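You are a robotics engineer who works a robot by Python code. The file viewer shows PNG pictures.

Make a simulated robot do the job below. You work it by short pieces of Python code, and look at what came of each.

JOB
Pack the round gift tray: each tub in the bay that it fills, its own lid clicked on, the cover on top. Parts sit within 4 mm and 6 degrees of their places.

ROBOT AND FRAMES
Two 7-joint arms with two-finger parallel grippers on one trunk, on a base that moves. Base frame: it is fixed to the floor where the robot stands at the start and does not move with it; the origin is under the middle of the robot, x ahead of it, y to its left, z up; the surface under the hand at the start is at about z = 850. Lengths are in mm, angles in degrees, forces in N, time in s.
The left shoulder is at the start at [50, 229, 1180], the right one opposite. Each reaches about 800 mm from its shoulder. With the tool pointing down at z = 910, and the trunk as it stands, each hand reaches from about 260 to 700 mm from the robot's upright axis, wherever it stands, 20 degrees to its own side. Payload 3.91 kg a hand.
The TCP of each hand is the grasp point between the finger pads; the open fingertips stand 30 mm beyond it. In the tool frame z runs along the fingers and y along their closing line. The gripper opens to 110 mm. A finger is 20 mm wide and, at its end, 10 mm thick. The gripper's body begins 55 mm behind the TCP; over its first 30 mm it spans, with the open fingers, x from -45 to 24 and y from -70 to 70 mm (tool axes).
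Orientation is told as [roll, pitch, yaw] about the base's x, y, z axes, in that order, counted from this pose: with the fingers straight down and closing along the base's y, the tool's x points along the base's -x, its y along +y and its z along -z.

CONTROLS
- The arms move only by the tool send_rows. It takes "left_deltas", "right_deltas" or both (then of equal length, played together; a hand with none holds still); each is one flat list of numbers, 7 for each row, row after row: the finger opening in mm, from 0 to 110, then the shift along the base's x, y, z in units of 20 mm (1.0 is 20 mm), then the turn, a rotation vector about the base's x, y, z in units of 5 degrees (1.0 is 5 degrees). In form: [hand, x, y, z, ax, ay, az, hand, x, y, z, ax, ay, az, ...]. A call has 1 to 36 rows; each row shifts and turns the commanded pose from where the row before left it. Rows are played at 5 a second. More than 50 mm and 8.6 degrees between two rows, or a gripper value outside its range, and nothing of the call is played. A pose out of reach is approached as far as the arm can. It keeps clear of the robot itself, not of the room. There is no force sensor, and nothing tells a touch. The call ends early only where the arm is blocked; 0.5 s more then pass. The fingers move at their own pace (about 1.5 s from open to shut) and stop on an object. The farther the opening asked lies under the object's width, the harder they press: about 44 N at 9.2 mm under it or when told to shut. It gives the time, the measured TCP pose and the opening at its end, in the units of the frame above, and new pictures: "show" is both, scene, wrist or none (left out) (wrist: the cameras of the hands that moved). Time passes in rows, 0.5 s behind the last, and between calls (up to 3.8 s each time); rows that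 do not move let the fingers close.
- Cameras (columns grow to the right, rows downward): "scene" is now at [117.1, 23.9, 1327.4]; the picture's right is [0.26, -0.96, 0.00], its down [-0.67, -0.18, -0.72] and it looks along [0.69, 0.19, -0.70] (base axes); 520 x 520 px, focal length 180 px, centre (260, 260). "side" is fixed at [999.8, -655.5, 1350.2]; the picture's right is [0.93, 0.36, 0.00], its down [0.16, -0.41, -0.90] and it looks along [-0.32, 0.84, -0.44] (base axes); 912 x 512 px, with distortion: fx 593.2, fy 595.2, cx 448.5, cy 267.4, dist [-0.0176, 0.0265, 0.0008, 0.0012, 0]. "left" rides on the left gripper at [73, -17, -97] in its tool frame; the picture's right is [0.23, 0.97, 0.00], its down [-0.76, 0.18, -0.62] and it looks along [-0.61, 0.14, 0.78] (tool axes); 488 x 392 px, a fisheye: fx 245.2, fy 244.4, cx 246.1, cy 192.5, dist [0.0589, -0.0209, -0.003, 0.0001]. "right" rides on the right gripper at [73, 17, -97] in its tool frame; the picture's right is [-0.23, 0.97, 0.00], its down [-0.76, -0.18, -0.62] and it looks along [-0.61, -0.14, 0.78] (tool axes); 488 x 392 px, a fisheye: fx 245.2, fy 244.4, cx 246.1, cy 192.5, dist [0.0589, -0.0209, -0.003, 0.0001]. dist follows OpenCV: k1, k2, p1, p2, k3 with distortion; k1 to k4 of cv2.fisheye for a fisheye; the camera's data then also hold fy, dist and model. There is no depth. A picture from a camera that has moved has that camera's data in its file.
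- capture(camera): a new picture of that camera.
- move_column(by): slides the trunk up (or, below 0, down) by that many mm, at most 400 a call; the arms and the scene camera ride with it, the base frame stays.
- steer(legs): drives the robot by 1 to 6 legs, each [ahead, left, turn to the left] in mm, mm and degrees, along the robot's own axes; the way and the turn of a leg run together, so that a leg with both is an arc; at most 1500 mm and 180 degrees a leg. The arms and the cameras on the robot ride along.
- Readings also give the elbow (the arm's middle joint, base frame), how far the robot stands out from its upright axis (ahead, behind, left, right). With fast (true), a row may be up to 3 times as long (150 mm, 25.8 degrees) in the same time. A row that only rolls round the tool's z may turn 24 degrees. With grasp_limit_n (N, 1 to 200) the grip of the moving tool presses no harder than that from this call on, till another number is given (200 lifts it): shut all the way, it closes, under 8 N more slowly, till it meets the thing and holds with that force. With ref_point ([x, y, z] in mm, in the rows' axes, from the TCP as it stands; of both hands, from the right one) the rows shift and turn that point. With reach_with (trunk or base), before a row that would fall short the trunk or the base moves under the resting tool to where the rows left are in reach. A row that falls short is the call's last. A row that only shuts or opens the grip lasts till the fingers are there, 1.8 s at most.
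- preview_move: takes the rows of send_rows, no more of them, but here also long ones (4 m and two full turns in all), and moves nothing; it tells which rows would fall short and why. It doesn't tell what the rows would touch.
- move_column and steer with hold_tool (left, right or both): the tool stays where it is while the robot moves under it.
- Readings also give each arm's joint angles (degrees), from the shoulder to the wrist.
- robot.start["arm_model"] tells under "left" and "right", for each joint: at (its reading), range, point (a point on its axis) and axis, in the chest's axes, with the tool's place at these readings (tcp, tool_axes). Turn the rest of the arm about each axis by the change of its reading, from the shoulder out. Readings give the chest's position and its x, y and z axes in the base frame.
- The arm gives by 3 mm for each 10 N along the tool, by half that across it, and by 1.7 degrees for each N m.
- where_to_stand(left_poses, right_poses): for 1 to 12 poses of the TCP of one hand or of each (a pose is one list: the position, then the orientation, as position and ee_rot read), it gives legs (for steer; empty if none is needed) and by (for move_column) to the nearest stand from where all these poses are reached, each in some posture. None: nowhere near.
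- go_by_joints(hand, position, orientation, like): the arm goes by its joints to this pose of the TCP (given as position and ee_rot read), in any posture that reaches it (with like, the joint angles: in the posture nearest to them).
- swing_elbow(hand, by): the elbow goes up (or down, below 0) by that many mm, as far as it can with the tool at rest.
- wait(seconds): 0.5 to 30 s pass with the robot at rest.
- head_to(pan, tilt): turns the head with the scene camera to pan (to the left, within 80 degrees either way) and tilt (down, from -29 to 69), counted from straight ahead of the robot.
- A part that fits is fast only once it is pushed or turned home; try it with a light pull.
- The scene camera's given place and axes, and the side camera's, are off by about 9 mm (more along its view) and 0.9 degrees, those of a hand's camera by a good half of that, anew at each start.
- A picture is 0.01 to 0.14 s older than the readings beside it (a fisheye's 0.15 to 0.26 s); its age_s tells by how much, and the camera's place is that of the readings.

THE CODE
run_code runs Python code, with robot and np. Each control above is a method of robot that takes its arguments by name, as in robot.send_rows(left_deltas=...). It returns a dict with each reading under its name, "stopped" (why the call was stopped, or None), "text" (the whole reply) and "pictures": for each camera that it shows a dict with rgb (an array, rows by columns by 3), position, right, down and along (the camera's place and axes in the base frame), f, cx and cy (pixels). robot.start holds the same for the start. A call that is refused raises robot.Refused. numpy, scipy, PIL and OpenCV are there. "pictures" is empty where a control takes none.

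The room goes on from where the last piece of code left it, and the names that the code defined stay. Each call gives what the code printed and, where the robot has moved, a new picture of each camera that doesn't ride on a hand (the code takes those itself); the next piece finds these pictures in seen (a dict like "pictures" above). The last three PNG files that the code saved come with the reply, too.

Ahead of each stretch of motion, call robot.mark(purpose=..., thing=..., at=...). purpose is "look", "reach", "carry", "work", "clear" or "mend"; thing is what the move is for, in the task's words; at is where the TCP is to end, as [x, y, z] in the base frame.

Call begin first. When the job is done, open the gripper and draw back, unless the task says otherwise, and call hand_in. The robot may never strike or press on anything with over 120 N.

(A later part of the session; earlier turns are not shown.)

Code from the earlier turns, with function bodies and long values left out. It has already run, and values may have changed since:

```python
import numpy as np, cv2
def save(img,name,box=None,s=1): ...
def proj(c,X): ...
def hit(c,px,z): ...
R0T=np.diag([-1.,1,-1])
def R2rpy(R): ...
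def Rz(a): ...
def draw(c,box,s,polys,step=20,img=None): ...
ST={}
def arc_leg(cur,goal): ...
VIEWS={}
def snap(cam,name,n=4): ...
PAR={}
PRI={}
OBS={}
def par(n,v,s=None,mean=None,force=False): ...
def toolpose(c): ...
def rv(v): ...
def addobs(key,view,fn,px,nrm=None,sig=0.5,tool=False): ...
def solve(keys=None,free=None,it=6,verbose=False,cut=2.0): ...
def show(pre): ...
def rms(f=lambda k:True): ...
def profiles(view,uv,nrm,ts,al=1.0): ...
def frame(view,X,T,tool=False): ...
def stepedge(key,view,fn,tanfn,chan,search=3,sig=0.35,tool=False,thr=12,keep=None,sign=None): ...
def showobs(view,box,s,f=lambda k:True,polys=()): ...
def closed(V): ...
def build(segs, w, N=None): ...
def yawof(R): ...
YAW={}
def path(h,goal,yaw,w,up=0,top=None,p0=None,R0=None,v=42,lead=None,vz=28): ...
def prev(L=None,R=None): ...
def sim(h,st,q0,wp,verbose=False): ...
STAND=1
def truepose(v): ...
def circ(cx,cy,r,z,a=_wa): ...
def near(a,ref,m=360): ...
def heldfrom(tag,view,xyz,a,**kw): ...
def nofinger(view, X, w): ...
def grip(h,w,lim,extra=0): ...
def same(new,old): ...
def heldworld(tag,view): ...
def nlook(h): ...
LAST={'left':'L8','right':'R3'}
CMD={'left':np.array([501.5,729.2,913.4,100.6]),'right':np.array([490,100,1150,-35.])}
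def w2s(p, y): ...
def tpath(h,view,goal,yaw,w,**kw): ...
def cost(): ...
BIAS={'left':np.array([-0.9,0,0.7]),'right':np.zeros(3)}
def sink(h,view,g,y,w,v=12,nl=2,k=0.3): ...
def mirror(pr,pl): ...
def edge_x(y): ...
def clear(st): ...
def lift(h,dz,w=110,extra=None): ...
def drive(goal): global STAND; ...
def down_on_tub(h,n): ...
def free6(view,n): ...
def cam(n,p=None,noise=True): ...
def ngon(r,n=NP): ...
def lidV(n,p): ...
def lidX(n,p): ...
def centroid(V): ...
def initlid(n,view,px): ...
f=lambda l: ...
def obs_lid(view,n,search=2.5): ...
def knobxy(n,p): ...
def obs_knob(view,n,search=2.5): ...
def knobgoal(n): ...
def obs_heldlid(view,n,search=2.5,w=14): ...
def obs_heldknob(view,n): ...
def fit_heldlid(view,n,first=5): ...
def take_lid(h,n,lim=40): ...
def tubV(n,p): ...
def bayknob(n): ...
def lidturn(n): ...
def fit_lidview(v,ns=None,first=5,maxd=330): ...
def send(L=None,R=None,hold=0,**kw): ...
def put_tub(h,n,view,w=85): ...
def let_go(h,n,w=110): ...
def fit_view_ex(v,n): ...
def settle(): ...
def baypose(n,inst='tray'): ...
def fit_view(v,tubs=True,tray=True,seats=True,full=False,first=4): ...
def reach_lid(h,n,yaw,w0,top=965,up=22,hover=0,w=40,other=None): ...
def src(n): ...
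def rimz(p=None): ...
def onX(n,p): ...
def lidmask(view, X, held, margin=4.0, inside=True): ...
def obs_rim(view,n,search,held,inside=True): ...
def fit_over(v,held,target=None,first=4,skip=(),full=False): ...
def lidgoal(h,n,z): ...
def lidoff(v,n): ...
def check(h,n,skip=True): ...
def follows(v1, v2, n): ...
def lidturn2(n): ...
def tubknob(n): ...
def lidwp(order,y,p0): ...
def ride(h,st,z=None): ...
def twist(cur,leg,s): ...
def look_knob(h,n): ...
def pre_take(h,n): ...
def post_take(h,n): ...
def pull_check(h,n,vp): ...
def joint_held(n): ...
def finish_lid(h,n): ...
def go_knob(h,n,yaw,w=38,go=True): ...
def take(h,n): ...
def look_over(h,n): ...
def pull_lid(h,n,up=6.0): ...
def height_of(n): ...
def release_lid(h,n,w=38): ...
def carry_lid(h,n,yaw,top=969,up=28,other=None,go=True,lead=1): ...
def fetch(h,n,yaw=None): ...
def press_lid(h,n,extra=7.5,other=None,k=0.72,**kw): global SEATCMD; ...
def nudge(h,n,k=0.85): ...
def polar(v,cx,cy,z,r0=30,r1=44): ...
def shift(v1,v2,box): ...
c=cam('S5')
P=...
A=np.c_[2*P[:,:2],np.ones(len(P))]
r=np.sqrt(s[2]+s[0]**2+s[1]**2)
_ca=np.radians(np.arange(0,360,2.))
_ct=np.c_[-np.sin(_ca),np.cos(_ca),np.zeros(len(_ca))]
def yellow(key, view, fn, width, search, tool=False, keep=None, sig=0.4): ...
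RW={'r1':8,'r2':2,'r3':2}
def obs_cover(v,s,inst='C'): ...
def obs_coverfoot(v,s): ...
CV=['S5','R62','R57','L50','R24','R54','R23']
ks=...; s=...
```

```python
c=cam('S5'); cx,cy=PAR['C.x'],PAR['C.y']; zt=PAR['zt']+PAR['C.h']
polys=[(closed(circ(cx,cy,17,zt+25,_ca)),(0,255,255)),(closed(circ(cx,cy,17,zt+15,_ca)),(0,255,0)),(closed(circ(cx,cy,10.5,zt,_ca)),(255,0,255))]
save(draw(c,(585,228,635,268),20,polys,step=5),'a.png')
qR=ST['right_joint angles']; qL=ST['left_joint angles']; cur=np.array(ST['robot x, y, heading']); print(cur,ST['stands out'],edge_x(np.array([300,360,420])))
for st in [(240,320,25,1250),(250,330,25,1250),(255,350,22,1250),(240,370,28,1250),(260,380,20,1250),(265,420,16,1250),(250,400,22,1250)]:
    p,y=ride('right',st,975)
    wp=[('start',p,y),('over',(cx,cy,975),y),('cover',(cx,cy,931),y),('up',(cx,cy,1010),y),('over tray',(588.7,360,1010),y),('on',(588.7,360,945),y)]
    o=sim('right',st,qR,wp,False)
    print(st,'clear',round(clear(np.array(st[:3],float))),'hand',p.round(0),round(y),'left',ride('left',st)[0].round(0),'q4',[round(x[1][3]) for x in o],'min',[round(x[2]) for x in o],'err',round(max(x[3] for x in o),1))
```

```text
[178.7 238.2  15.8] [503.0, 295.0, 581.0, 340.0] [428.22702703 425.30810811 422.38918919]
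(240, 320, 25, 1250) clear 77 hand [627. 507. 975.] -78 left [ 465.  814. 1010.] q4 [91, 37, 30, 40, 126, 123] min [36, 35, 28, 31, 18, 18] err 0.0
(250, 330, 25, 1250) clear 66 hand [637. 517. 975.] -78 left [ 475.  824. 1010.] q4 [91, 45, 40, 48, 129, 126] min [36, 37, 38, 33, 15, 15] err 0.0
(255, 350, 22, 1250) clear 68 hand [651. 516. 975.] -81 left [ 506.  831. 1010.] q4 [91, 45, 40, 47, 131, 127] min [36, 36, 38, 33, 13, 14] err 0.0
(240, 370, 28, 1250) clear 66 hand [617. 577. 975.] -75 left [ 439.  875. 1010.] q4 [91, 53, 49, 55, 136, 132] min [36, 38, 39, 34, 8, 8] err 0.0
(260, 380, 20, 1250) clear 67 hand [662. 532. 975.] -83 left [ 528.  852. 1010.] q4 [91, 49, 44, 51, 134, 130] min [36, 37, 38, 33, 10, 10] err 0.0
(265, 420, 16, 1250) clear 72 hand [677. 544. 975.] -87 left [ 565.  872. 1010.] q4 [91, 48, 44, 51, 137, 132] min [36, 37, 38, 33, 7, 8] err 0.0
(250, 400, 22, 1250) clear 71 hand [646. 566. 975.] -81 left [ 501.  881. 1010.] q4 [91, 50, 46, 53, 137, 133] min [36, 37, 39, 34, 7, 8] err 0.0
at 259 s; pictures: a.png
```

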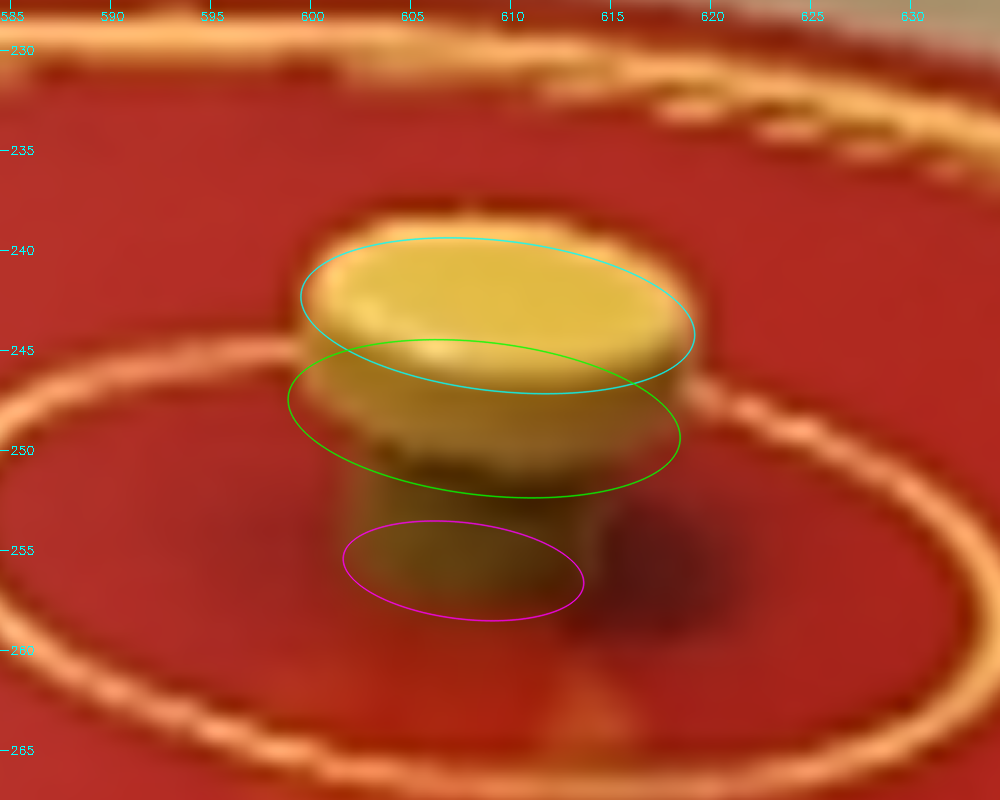

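```python
S5=np.array([245,325,25.]); leg=arc_leg(cur,S5); print(leg,[round(clear(twist(cur,leg,s))) for s in np.linspace(0,1,6)])
robot.mark(purpose='clear',thing='plums lid',at=(CMD['right'][:3]+[0,0,38]).tolist())
lift('right',38,38)
robot.mark(purpose='reach',thing='cover',at=[926.4,348.1,932.0])
r=drive(S5)
for h in ('left','right'): print(h,ST[h+'_position'],ST[h+'_ee_rot'],CMD[h].round(1))
for a in 'xy': PRI[f'b.{STAND}.{a}']=(0,2.0); PAR[f'b.{STAND}.{a}']=0
vr=nlook('right'); VIEWS[vr]['w']=38; vl=nlook('left'); VIEWS[vl]['w']=38
for a in 'xy': PRI[f'v.{vr}.t{a}']=(0,3)
fit_over(vr,None,None,first=6)
save(showobs(vr,(0,0,488,392),2),'a.png'); save(showobs(vl,(0,0,488,392),2),'b.png')
```

```text
[92.49718584693063, 58.308369519988496, 9.200000000000001] [168, 147, 127, 108, 89, 71]
2 rows; t 260.3 stopped None base [178.7, 238.2, 15.8] chest [178.7, 242.1, 1250.2]
  left [482.6, 689.2, 1007.3] [0.0, -0.5, -144.9] w 38.1 q [59.0, 69.6, -62.7, 109.3, -100.0, 91.8, 56.3] elb [196.1, 780.6, 1193.3]
  right [590.0, 358.9, 973.6] [-0.3, 0.1, -87.1] w 37.6 q [87.5, 13.8, -102.5, 93.0, -92.9, 77.0, 2.6] elb [599.1, 64.4, 1230.7]
t 261.8 stopped None base [247.9, 331.8, 25.3] chest [249.3, 329.5, 1250.3]
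  left [472.3, 819.0, 1006.8] [0.0, -0.4, -135.5] w 38.1 q [59.0, 69.6, -62.7, 109.4, -100.2, 91.7, 56.4] elb [174.6, 860.7, 1193.9]
  right [633.5, 510.3, 973.0] [-0.4, 0.0, -77.7] w 37.6 q [87.5, 13.8, -102.5, 92.9, -92.9, 77.0, 2.6] elb [688.1, 221.0, 1232.0]
left cmd [ 470.8  826.7 1010.   224.6]
right cmd [634.1 520.6 974.4 -77.6]
left [472.3, 819.0, 1006.8] [0.0, -0.4, -135.5] [ 470.8  826.7 1010.   224.6]
right [633.5, 510.3, 973.0] [-0.4, 0.0, -77.7] [634.1 520.6 974.4 -77.6]
R69 tcp [634.3 511.1 974.2] [-0.28, -0.0, -77.66]
L51 tcp [ 471.2  819.3 1007.5] [-0.06, -0.49, -135.47]
R69.B.lotus:0.22/46  R69.B.goji:0.26/13  R69.B.apricots:0.27/32  R69.B.dates:0.23/29  R69.B.raisins:0.12/18  R69.B.peanuts:0.12/5  R69.B.plums:0.16/15
true [632.52 509.09 974.3 ] [-0.28, -0.02, -77.81]
at 262 s; pictures: scene, side, a.png, b.png
```

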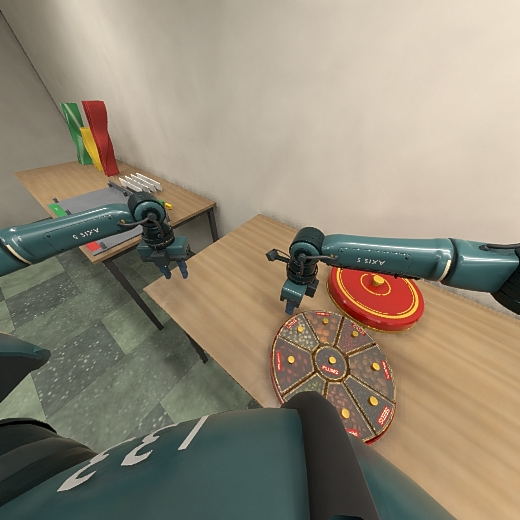

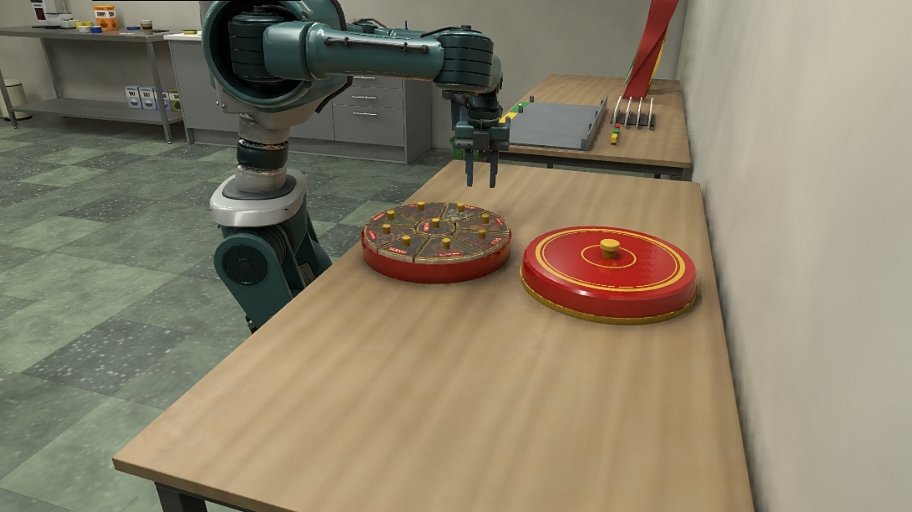

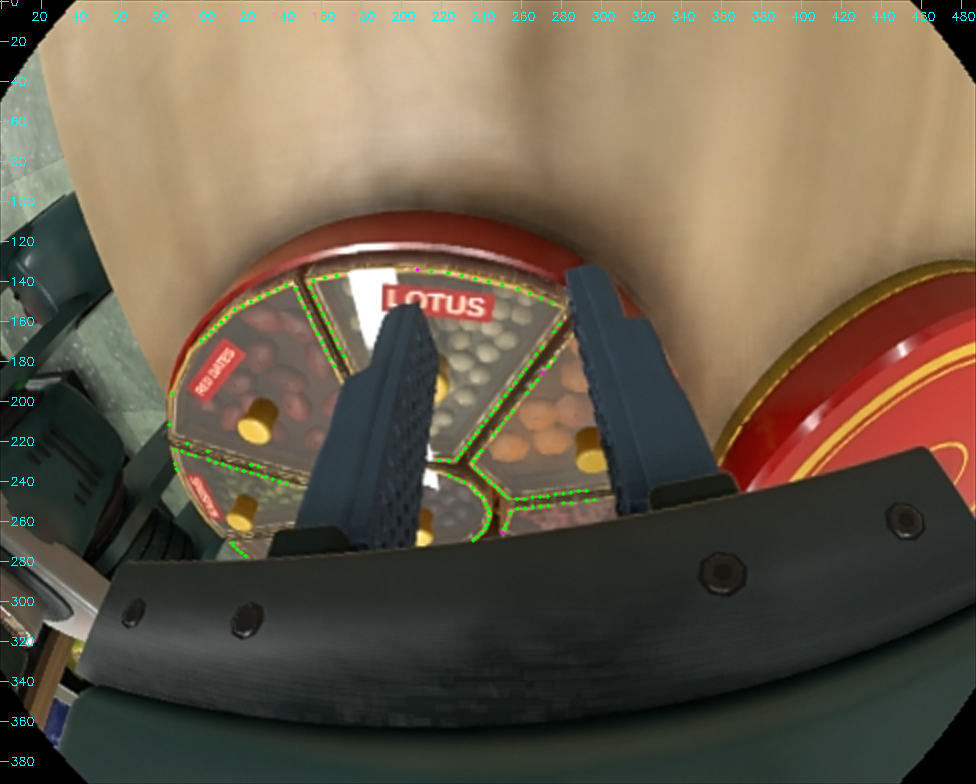

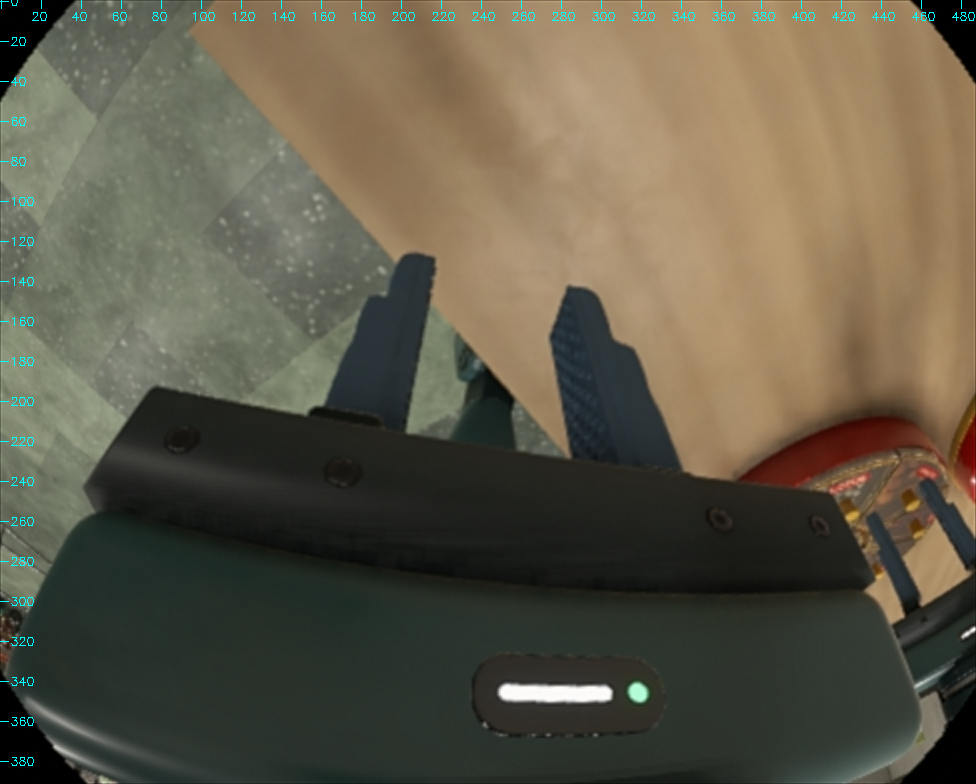

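```python
for a in 'xy': PRI[f'v.{vr}.t{a}']=(0,0.7)
obs_cover(vr,3); obs_coverfoot(vr,3)
ks=[k for k in OBS if OBS[k]['view']==vr]; solve(keys=ks,free=lambda q:q.startswith((f'v.{vr}.',f'b.{STAND}.')),cut=3); rms(lambda k:k in ks); show(f'b.{STAND}')
CMD['right'][:2]=[634.3,512.0]; CMD['left'][:2]=[471.6,819.8]
g=np.array([PAR['C.x'],PAR['C.y'],PAR['zt']+PAR['C.h']+4+30])
R=tpath('right',None,g-BIAS['right'],round(YAW['right']),68,top=974,up=0,lead=1); R[:,0]=np.interp(np.arange(len(R)),[0,5],[42,68])
print(np.c_[R[:,0],CMD['right'][:3]+np.cumsum(R[:,1:4],0)*20].round(0)); t=prev(R=R)['text']; print(t); assert 'every row' in t
robot.mark(purpose='reach',thing='cover',at=g.tolist()); send(R=R); settle()
v=nlook('right'); VIEWS[v]['w']=68
for a in 'xyz': PRI[f'v.{v}.t{a}']=(0,1.2)
for s in (7,3):
    obs_cover(v,s); ks=[k for k in OBS if OBS[k]['view']==v]; solve(keys=ks,free=lambda q:q.startswith(f'v.{v}.'),cut=3)
rms(lambda k:k in ks); t,R_=truepose(v); print('true',t.round(2),R2rpy(R_).round(2),'off',(Rz(-yawof(R_))@(t-g)).round(1))
save(showobs(v,(0,0,488,392),2.4),'a.png')
```

```text
R69.B.lotus:0.24/46  R69.B.goji:0.23/13  R69.B.apricots:0.34/32  R69.B.dates:0.24/29  R69.B.raisins:0.23/18  R69.B.peanuts:0.17/5  R69.B.plums:0.26/15  R69.C.r1:0.15/28  R69.C.r2:0.09/23  R69.C.r3:0.33/38  R69.C.foot:0.48/43
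.a=-0.12(0.10)  .x=-1.50(0.76)  .y=-1.23(0.90)
[[ 42. 645. 506. 974.]
 [ 47. 674. 490. 974.]
 [ 52. 710. 471. 974.]
 [ 58. 745. 451. 974.]
 [ 63. 781. 432. 974.]
 [ 68. 817. 412. 974.]
 [ 68. 852. 392. 974.]
 [ 68. 888. 373. 974.]
 [ 68. 917. 357. 974.]
 [ 68. 928. 351. 968.]
 [ 68. 928. 351. 954.]
 [ 68. 928. 351. 940.]
 [ 68. 928. 351. 934.]]
every row is in reach
13 rows; t 264.8 stopped None base [248.3, 332.2, 25.3] chest [249.3, 329.2, 1250.3]
  left [471.9, 818.5, 1007.4] [0.0, -0.4, -135.5] w 38.1 q [59.0, 69.6, -62.7, 109.4, -100.2, 91.7, 56.4] elb [178.0, 861.8, 1193.5]
  right [924.9, 351.4, 933.7] [-0.4, 0.2, -77.7] w 67.6 q [80.3, 22.9, -98.6, 38.7, -85.6, 75.6, -61.2] elb [694.1, 175.1, 1197.6]
R70 tcp [926.7 350.6 934.5] [-0.41, 0.08, -77.57]
R70.C.r1:0.38/71  R70.C.r2:0.30/76  R70.C.r3:0.74/89
true [924.33 350.83 933.84] [ -0.2    0.38 -77.69] off [-3.1 -1.5  1.5]
at 265 s; pictures: scene, side, a.png
```

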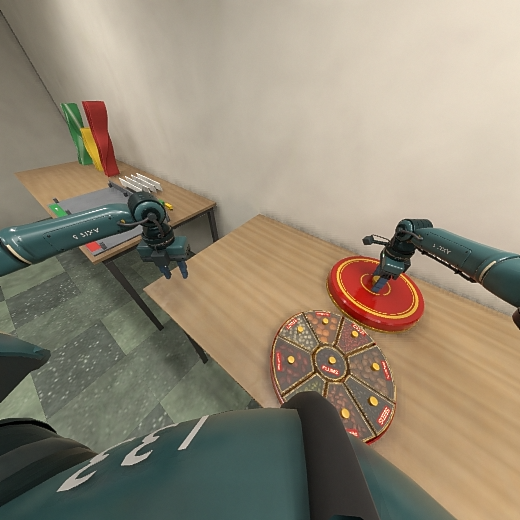

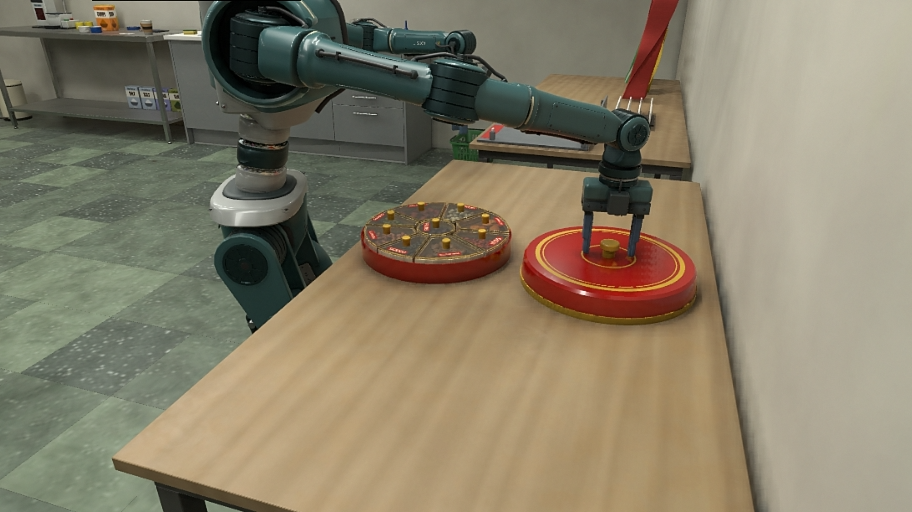

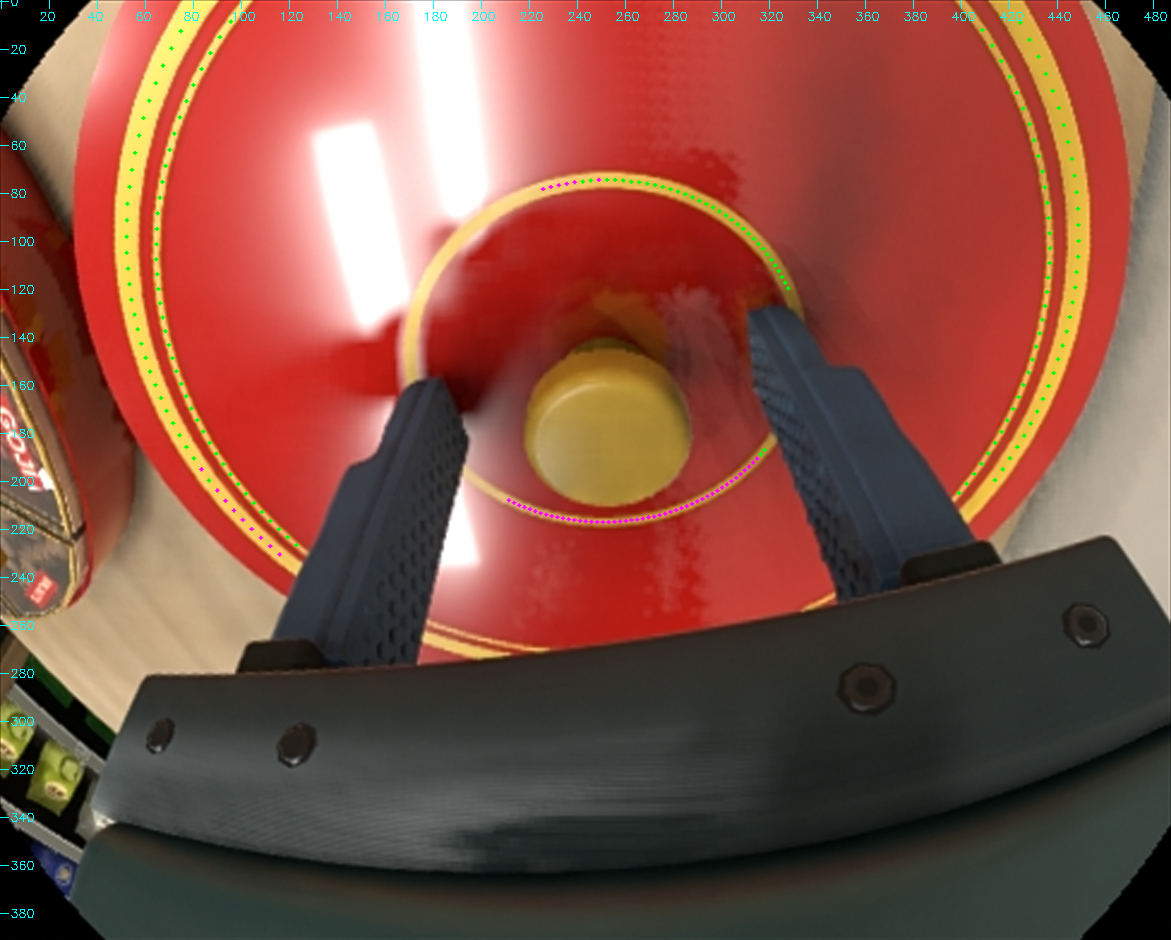

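```python
par('C.d3',0,1.5,force=True); par('C.d2',0,0.3,force=True)
def ringz(r,p): return {'r1':0,'r2':p['C.d2'],'r3':p['C.d3']}[r]
def obs_cover(v,s,inst='C'):
    for r in RW:
        fn=lambda p,r=r:circ(p[inst+'.x'],p[inst+'.y'],p['C.'+r],p['zt']+p['C.h']+ringz(r,p)+(p[inst+'.z'] if inst!='C' else 0),_ca)
        keep=None
        if VIEWS[v]['cam'] in('left','right'): t,R=truepose(v); keep=nofinger(v,(fn(PAR)-t)@R,VIEWS[v].get('w',14))
        yellow(f'{v}.{inst}.{r}',v,fn,RW[r],min(s,2.5) if (r=='r2' or v[0]=='S') else s,keep=keep)
CV+=['R69','R70']
for s in (3,2):
    for v in CV: obs_cover(v,s)
    OBS.pop('S5.C.r2',None)
    ks=[k for k in OBS if '.C.' in k or OBS[k]['view']=='R69']; solve(keys=ks,free=lambda q:q[:2]=='C.' or q.startswith(('v.R70.','v.R69.',f'b.{STAND}.')),cut=3)
rms(lambda k:k in ks and '.C.' in k); show('C.'); show(f'b.{STAND}')
t,R_=truepose('R70'); print('true',t.round(2),R2rpy(R_).round(2),'cover in tool',(Rz(-yawof(R_))@(np.array([PAR['C.x'],PAR['C.y'],PAR['zt']+PAR['C.h']])-t)).round(2))
heldfrom('COV','R70',[PAR['C.x'],PAR['C.y'],PAR['zt']+PAR['C.h']],yawof(R_),stilt=1.5); PRI['H.COV.a']=(0,0.001)
def heldring(r,p):
    Rm=rv([p['H.COV.rx'],p['H.COV.ry'],0]); return (circ(0,0,p['C.'+r],ringz(r,p),_ca)@Rm.T+[p['H.COV.x'],p['H.COV.y'],p['H.COV.z']])@R0T
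def fit_heldcover(v,first=6):
    for s in (first,2.5):
        for r in RW: fn=lambda p,r=r:heldring(r,p); yellow(f'{v}.HC.{r}',v,fn,RW[r],min(s,2.5) if r=='r2' else s,tool=True,keep=nofinger(v,fn(PAR),34))
        ks=[k for k in OBS if k.startswith(f'{v}.HC.')]; solve(keys=ks,free=lambda q:q.startswith('H.COV.'),cut=3)
    rms(lambda k:k in ks); show('H.COV.')
r=grip('right',0,200)
v=nlook('right'); same(v,'R70'); VIEWS[v]['w']=34; fit_heldcover(v); save(showobs(v,(0,0,488,300),2.6),'a.png')
```

```text
S5.C.r1:0.23/148  S5.C.r3:0.12/158  S5.C.foot:0.32/61  R62.C.r1:0.14/35  R62.C.r2:0.11/36  R62.C.foot:0.18/19  R57.C.r1:0.25/41  R57.C.r2:0.22/43  R57.C.foot:0.14/20  L50.C.r1:0.13/52  L50.C.r2:0.16/49  L50.C.foot:0.14/22  R24.C.r1:0.09/17  R24.C.foot:0.79/7  R54.C.foot:0.58/29  R24.C.r2:0.08/11  R69.C.r1:0.08/28  R69.C.r2:0.10/28  R69.C.r3:0.06/35  R69.C.foot:0.47/43  R70.C.r1:0.08/73  R70.C.r2:0.08/76  R70.C.r3:0.09/88
d2=0.16(0.05)  d3=1.53(0.09)  h=46.12(0.05)  hg=8.00(0.00)  r1=126.09(0.06)  r2=116.08(0.06)  r3=46.35(0.06)  rb=156.31(0.07)  rg=156.00(0.00)  x=926.46(0.07)  y=347.84(0.05)
.a=-0.06(0.09)  .x=-1.68(0.64)  .y=-0.99(0.88)
true [924.96 350.34 933.68] [ -0.44   0.22 -77.62] cover in tool [  2.76   0.93 -35.71]
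1 rows; t 266.2 stopped None base [248.3, 332.2, 25.3] chest [249.3, 329.2, 1250.3]
  left [471.9, 818.5, 1007.4] [0.0, -0.4, -135.5] w 38.1 q [59.0, 69.6, -62.7, 109.4, -100.2, 91.7, 56.4] elb [178.0, 861.8, 1193.5]
  right [925.1, 351.8, 934.2] [-0.4, 0.0, -78.1] w 32.9 q [80.3, 22.9, -98.5, 38.8, -85.7, 75.7, -60.7] elb [694.1, 175.1, 1197.6]
R71 tcp [926.2 350.8 934.8] [-0.46, 0.19, -78.14]
R71.HC.r1:0.08/79  R71.HC.r2:0.08/82  R71.HC.r3:0.06/81
a=0.00(0.00)  rx=0.41(0.04)  ry=-0.25(0.06)  x=3.05(0.05)  y=0.21(0.06)  z=-35.99(0.04)
at 266 s; pictures: scene, side, a.png
```

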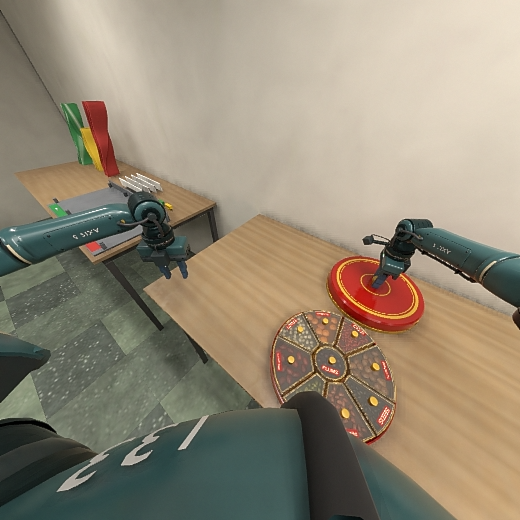

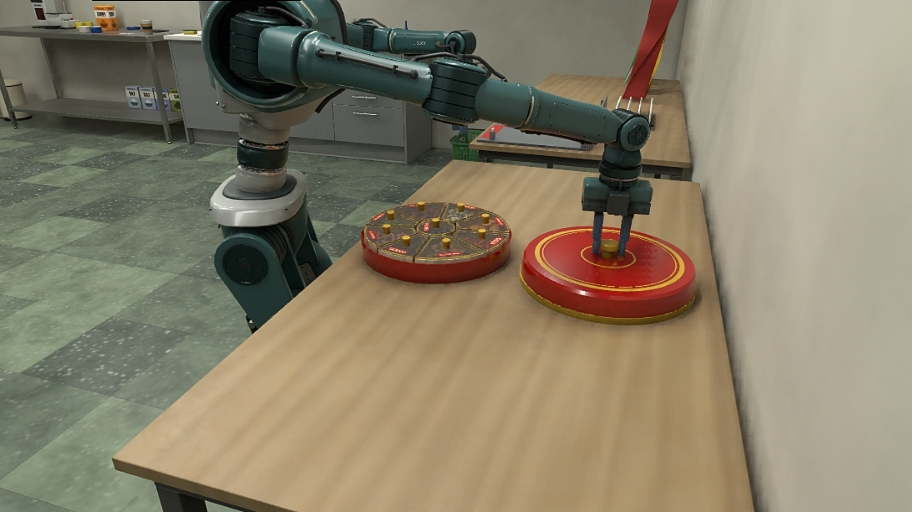

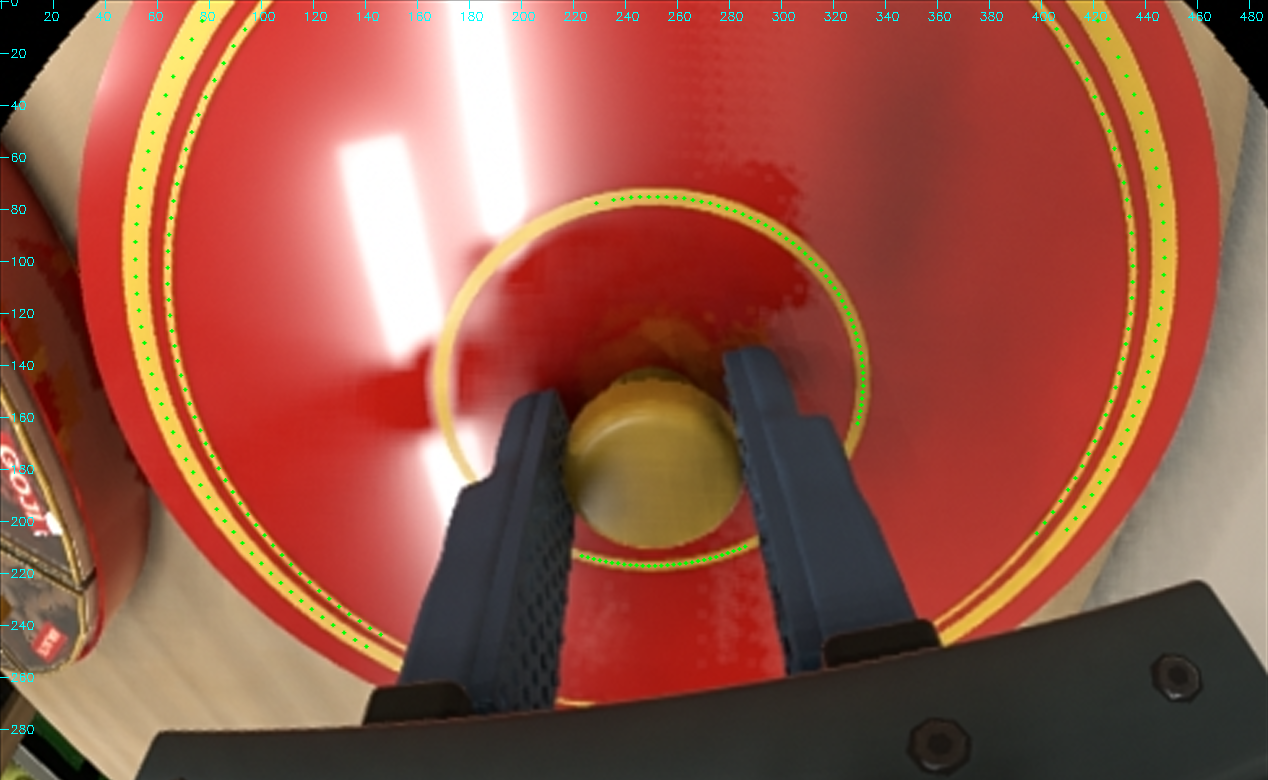

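```python
TC=np.array([PAR['tray.x'],PAR['tray.y']])
def covergoal(zb):
    y=yawof(truepose(LAST['right'])[1]); y=near(y,YAW['right']); q=np.array([PAR[f'H.COV.{k}'] for k in 'xyz'])
    return np.r_[TC,zb+PAR['C.h']]-Rz(y)@q,y
g,y=covergoal(907.0); gs,ys=w2s(g,y)
R=path('right',gs-np.array([0,-0.3,-1.8]),CMD['right'][3],0,p0=CMD['right'][:3],R0=CMD['right'][3],top=1017,up=65,lead=1,v=36,vz=24)
print(g.round(1),np.c_[CMD['right'][:3]+np.cumsum(R[:,1:4],0)*20].round(0)); t=prev(R=R)['text']; print(t); assert 'every row' in t
c=snap('side','S6'); c['stand']=1
robot.mark(purpose='carry',thing='cover',at=covergoal(873.0)[0].tolist()); send(R=R); settle()
v=nlook('right'); VIEWS[v]['w']=34; fit_heldcover(v); save(showobs(v,(0,0,488,392),2.2),'a.png')
c=snap('side','S7'); c['stand']=1; save(draw(cam('S7'),(340,150,540,295),6,[],step=20),'b.png')
vl=nlook('left'); save(draw(cam(vl),(340,170,488,310),7,[],step=20),'c.png')
print(CMD['right'].round(1),ST['right_position'],'goal in readings frame',gs.round(1))
```

```text
[587.8 363.  989.1] [[ 928.  351.  940.]
 [ 928.  351.  956.]
 [ 928.  351.  975.]
 [ 928.  351.  995.]
 [ 928.  351. 1011.]
 [ 918.  351. 1017.]
 [ 891.  353. 1017.]
 [ 858.  354. 1017.]
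 [ 825.  355. 1017.]
 [ 792.  357. 1017.]
 [ 759.  358. 1017.]
 [ 726.  359. 1017.]
 [ 693.  360. 1017.]
 [ 659.  362. 1017.]
 [ 626.  363. 1017.]
 [ 600.  364. 1017.]
 [ 589.  365. 1004.]
 [ 589.  365.  991.]]
every row is in reach
18 rows; t 270.3 stopped None base [248.3, 332.2, 25.3] chest [248.5, 328.7, 1245.5]
  left [472.0, 818.5, 1007.3] [-0.1, -0.4, -135.5] w 38.1 q [59.2, 69.6, -62.3, 109.5, -99.9, 92.3, 56.5] elb [177.4, 860.2, 1189.9]
  right [588.1, 364.2, 990.9] [-0.5, 0.1, -78.1] w 32.9 q [90.4, 38.7, -104.4, 128.0, -98.1, 78.4, 13.3] elb [697.9, 91.2, 1242.5]
R72 tcp [589.3 364.  992.1] [-0.49, 0.21, -78.0]
R72.HC.r1:0.09/79  R72.HC.r2:0.09/82  R72.HC.r3:0.09/90
a=0.00(0.00)  rx=0.42(0.03)  ry=-0.30(0.05)  x=3.01(0.05)  y=0.19(0.05)  z=-36.00(0.04)
L52 tcp [ 471.3  819.2 1007.9] [-0.07, -0.46, -135.47]
[589.5 364.6 990.9 -77.9] [588.2, 364.3, 990.5] goal in readings frame [589.5 364.3 989.1]
at 271 s; pictures: scene, side, a.png, b.png, c.png
```

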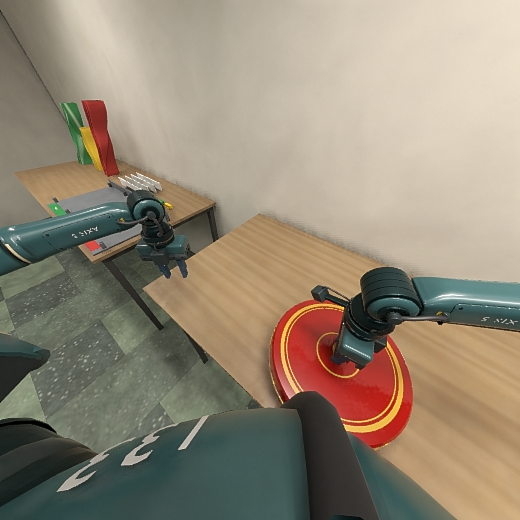

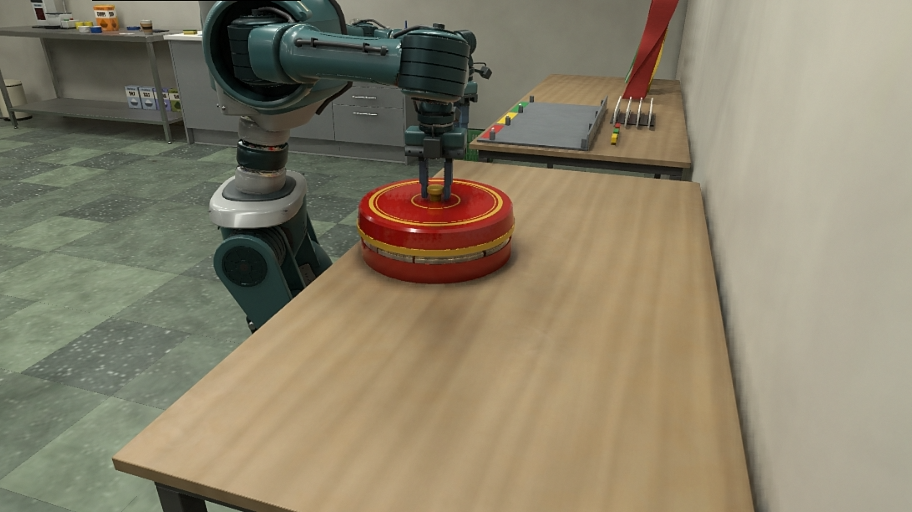

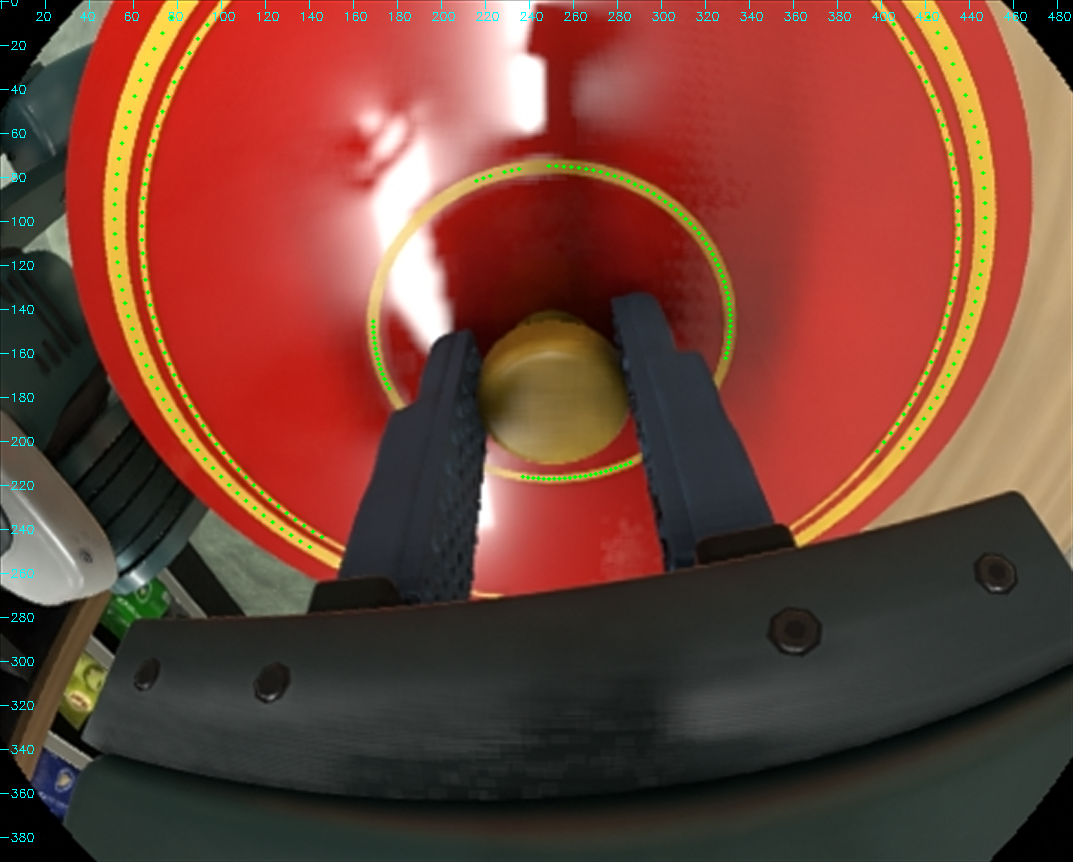

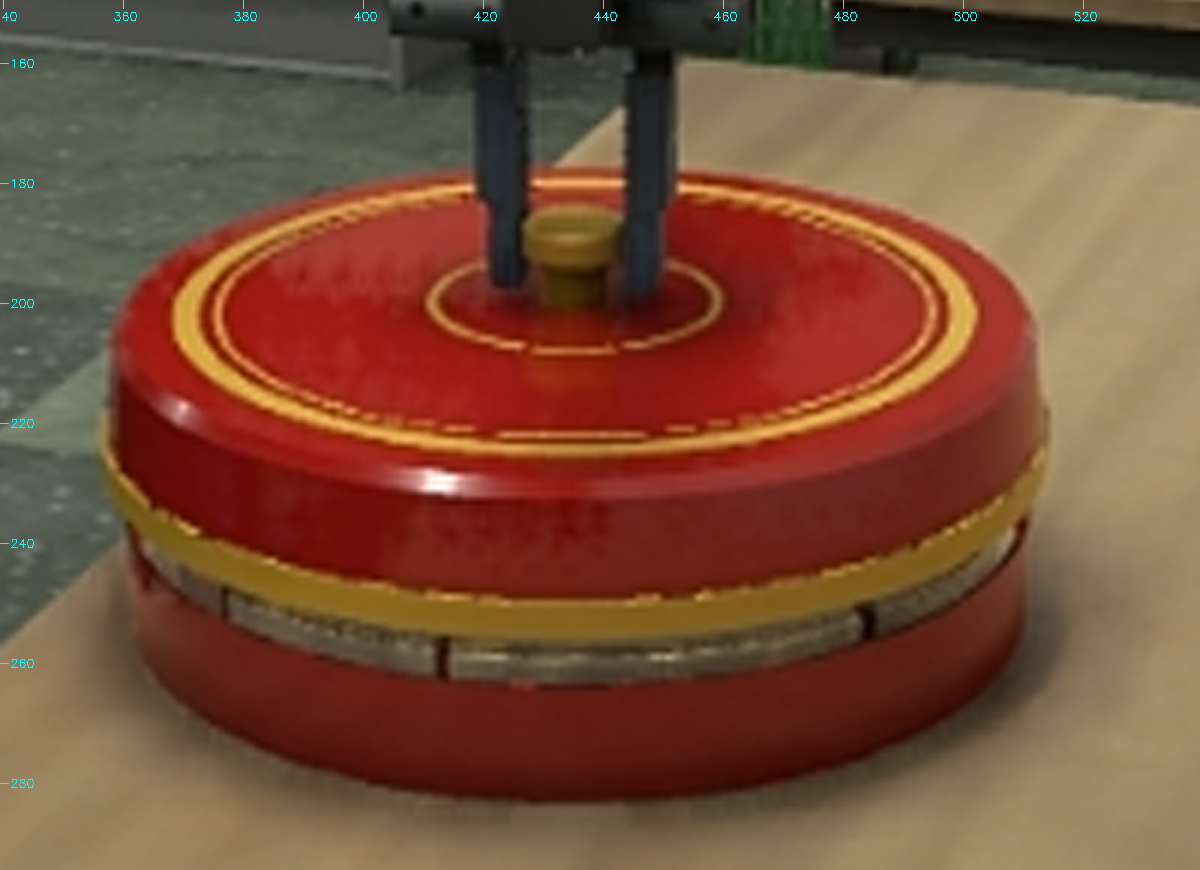

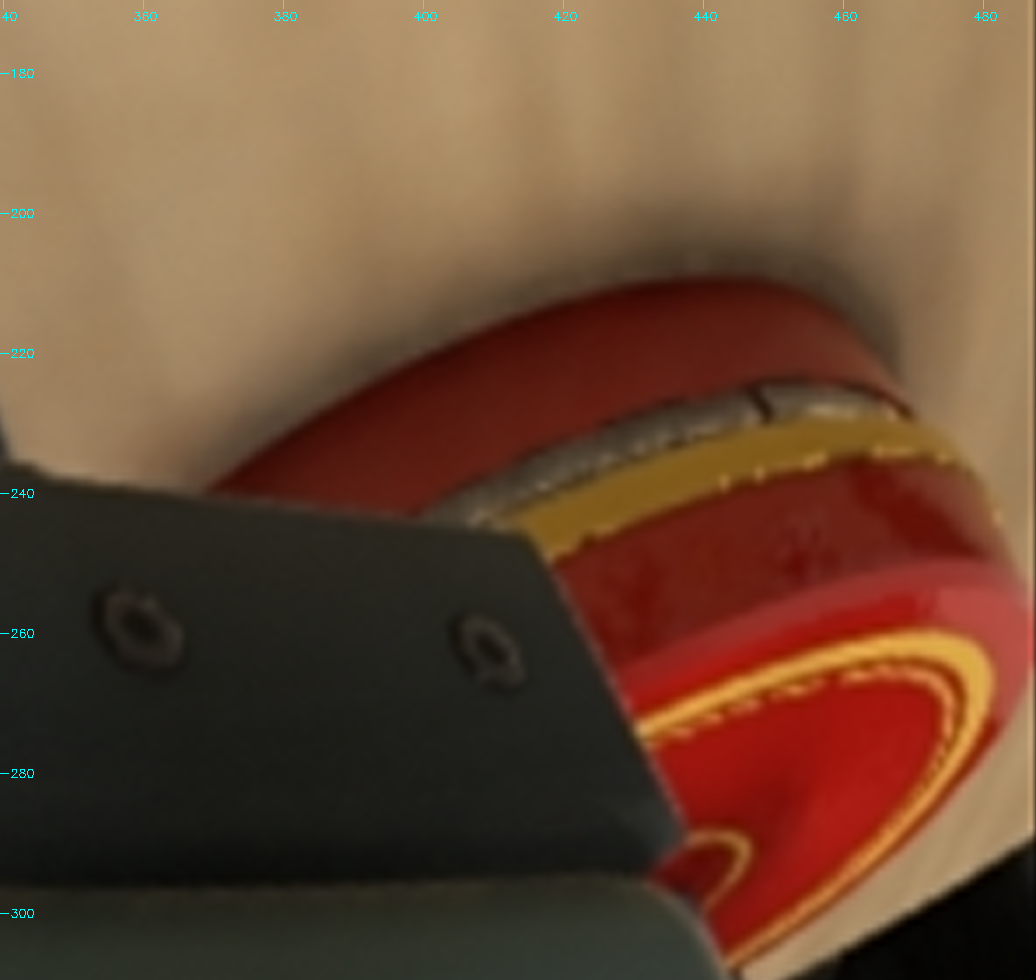

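```python
def obs_trayfoot(v,s,inst='tray',key='foot'):
    c=cam(v); fn=lambda p:circ(p[inst+'.x'],p[inst+'.y'],p['tray.rout'],p['zt'],_ca); X=fn(PAR); N=np.c_[np.cos(_ca),np.sin(_ca)]; D=c['position'][:2]-X[:,:2]
    keep=(N*D).sum(1)/np.linalg.norm(D,axis=1)>0.2
    if v[0]=='L': uv=proj(c,X); keep&=uv[:,1]<232
    return stepedge(f'{v}.{inst}{key}',v,fn,lambda p:_ct,(0,1,0),s,sig=0.5,thr=6,keep=keep)
def fit_cover_pose(inst,sv,lv,zb0):
    for k,v_,s in (('x',TC[0],5),('y',TC[1],5),('z',zb0-PAR['zt'],5)): par(f'{inst}.{k}',v_,s,force=True)
    for s in (3,2):
        obs_cover(sv,s,inst); OBS.pop(f'{sv}.{inst}.r2',None)
        fn=lambda p:circ(p[inst+'.x'],p[inst+'.y'],p['C.r1'],p['zt']+p['C.h']+p[inst+'.z'],_ca); uv=proj(cam(lv),fn(PAR))
        yellow(f'{lv}.{inst}.r1',lv,fn,8,s,keep=(uv[:,0]>438)&(uv[:,1]<296))
        obs_trayfoot(lv,s)
        ks=[k for k in OBS if f'.{inst}.' in k or k==f'{lv}.trayfoot']; solve(keys=ks,free=lambda q:q.startswith((inst+'.',f'v.{lv}.')),cut=3)
    rms(lambda k:k in ks); show(inst+'.'); print('offset from tray',round(PAR[inst+'.x']-TC[0],2),round(PAR[inst+'.y']-TC[1],2),'skirt bottom z',round(PAR['zt']+PAR[inst+'.z'],2))
for k,v_ in (('x',TC[0]),('y',TC[1])): par('tS.'+k,v_,5,force=True)
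for s in (3,2): obs_trayfoot('S7',s,'tS'); solve(keys=['S7.tSfoot'],free=lambda q:q.startswith('tS.'),cut=3)
rms(lambda k:k=='S7.tSfoot'); show('tS.'); print(TC)
fit_cover_pose('C2','S7','L52',908.5)
p,a=heldworld('COV','R72'); print('from hand readings',p.round(2),'bottom',round(p[2]-PAR['C.h'],1))
save(showobs('S7',(340,150,540,295),6),'a.png'); save(showobs('L52',(340,170,488,310),7),'b.png')
```

```text
S7.tSfoot:0.12/71
x=589.63(0.32)  y=360.07(0.31)
[588.65865907 360.04521693]
S7.C2.r1:0.18/147  S7.C2.r3:0.15/135  L52.C2.r1:0.07/54  L52.trayfoot:0.18/35
x=588.74(0.22)  y=360.37(0.43)  z=57.92(0.17)
offset from tray 0.08 0.33 skirt bottom z 909.77
from hand readings [588.11 359.87 956.08] bottom 910.0
at 271 s; pictures: a.png, b.png
```

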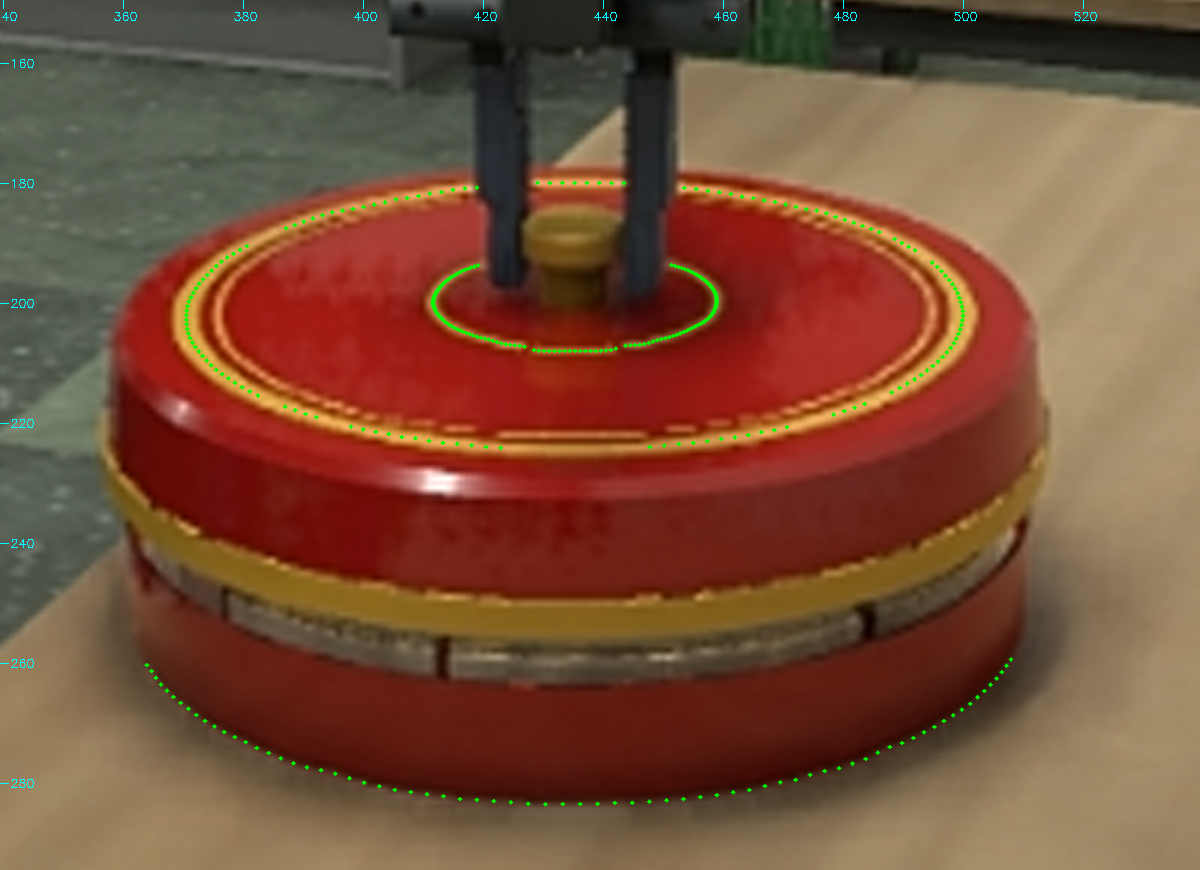

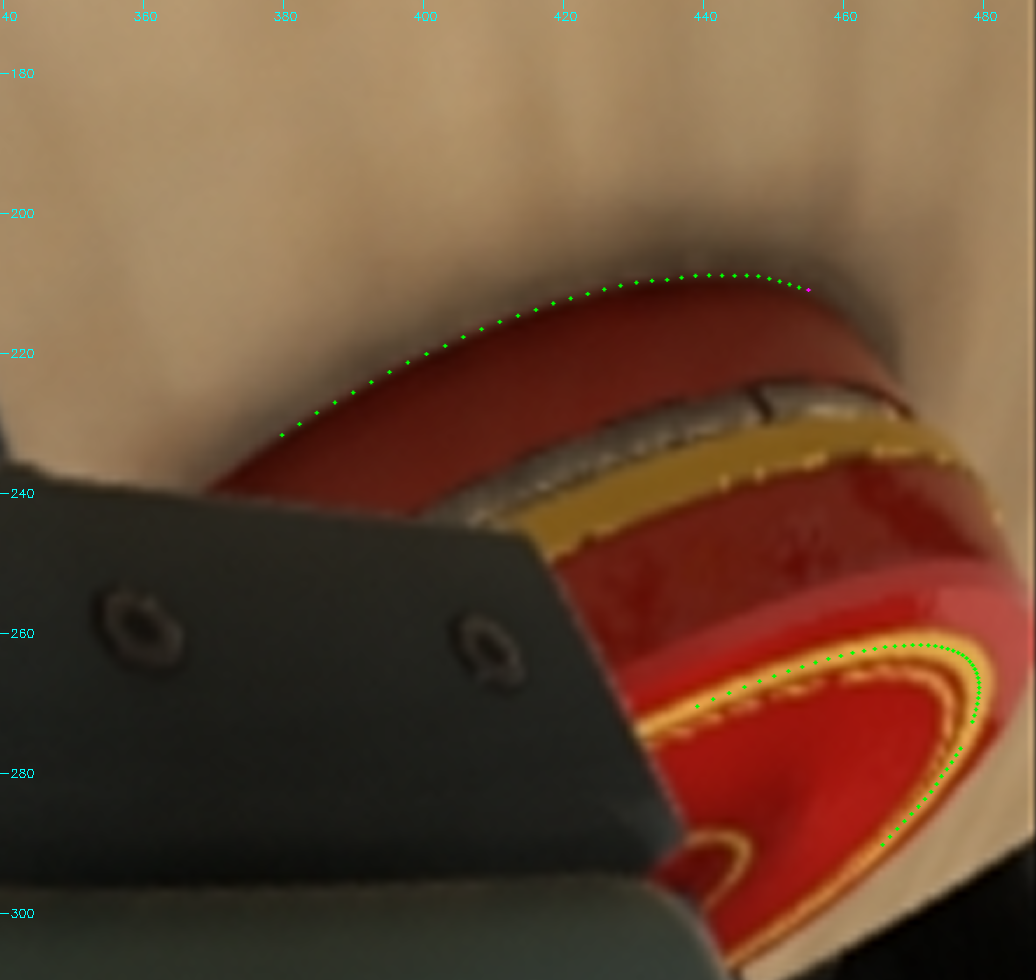

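```python
ZOFF=909.8-CMD['right'][2]   # skirt bottom minus commanded z while it hangs free
def lower_cover(zb,dx=0,n=4):
    dz=zb-ZOFF-CMD['right'][2]
    send(R=build([(0,n,[0,0,dz],[0,0,0]),(0,1,[dx,0,0],[0,0,0])],0)); settle()
def cover_state(inst,zb):
    v=nlook('right'); VIEWS[v]['w']=34; fit_heldcover(v,3); vl=nlook('left'); sv='S'+inst; c=snap('side',sv); c['stand']=1
    p,a=heldworld('COV',v); zb=p[2]-PAR['C.h']; print('from hand readings',p.round(2),'bottom',round(zb,1),'commanded bottom',round(CMD['right'][2]+ZOFF,1))
    fit_cover_pose(inst,sv,vl,zb); save(showobs(sv,(340,150,540,295),6),'a.png'); save(showobs(vl,(340,170,488,310),5),'b.png')
robot.mark(purpose='carry',thing='cover',at=covergoal(873.0)[0].tolist())
lower_cover(882,dx=0.5); cover_state('C3',882)
```

```text
4 rows; t 271.8 stopped None base [248.3, 332.2, 25.3] chest [248.4, 328.7, 1245.5]
  left [472.0, 818.5, 1007.4] [-0.1, -0.4, -135.5] w 38.1 q [59.2, 69.6, -62.3, 109.5, -99.9, 92.3, 56.5] elb [177.4, 860.2, 1189.9]
  right [589.9, 363.7, 964.0] [-0.4, 0.1, -78.1] w 32.9 q [87.1, 38.2, -106.7, 126.3, -102.7, 76.3, 13.2] elb [695.8, 95.0, 1227.6]
R73 tcp [590.6 365.1 963.7] [-0.46, 0.24, -78.09]
R73.HC.r1:0.09/79  R73.HC.r2:0.09/82  R73.HC.r3:0.09/93
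a=0.00(0.00)  rx=0.42(0.03)  ry=-0.32(0.05)  x=3.01(0.05)  y=0.19(0.05)  z=-36.00(0.04)
L53 tcp [ 471.3  819.2 1007.9] [-0.07, -0.45, -135.46]
from hand readings [589.42 360.96 927.72] bottom 881.6 commanded bottom 882.0
SC3.C3.r1:0.19/142  SC3.C3.r3:0.10/129  L53.C3.r1:0.08/58  L53.trayfoot:0.22/35
x=589.82(0.20)  y=360.23(0.39)  z=30.37(0.17)
offset from tray 1.16 0.19 skirt bottom z 882.22
at 272 s; pictures: scene, side, a.png, b.png
```

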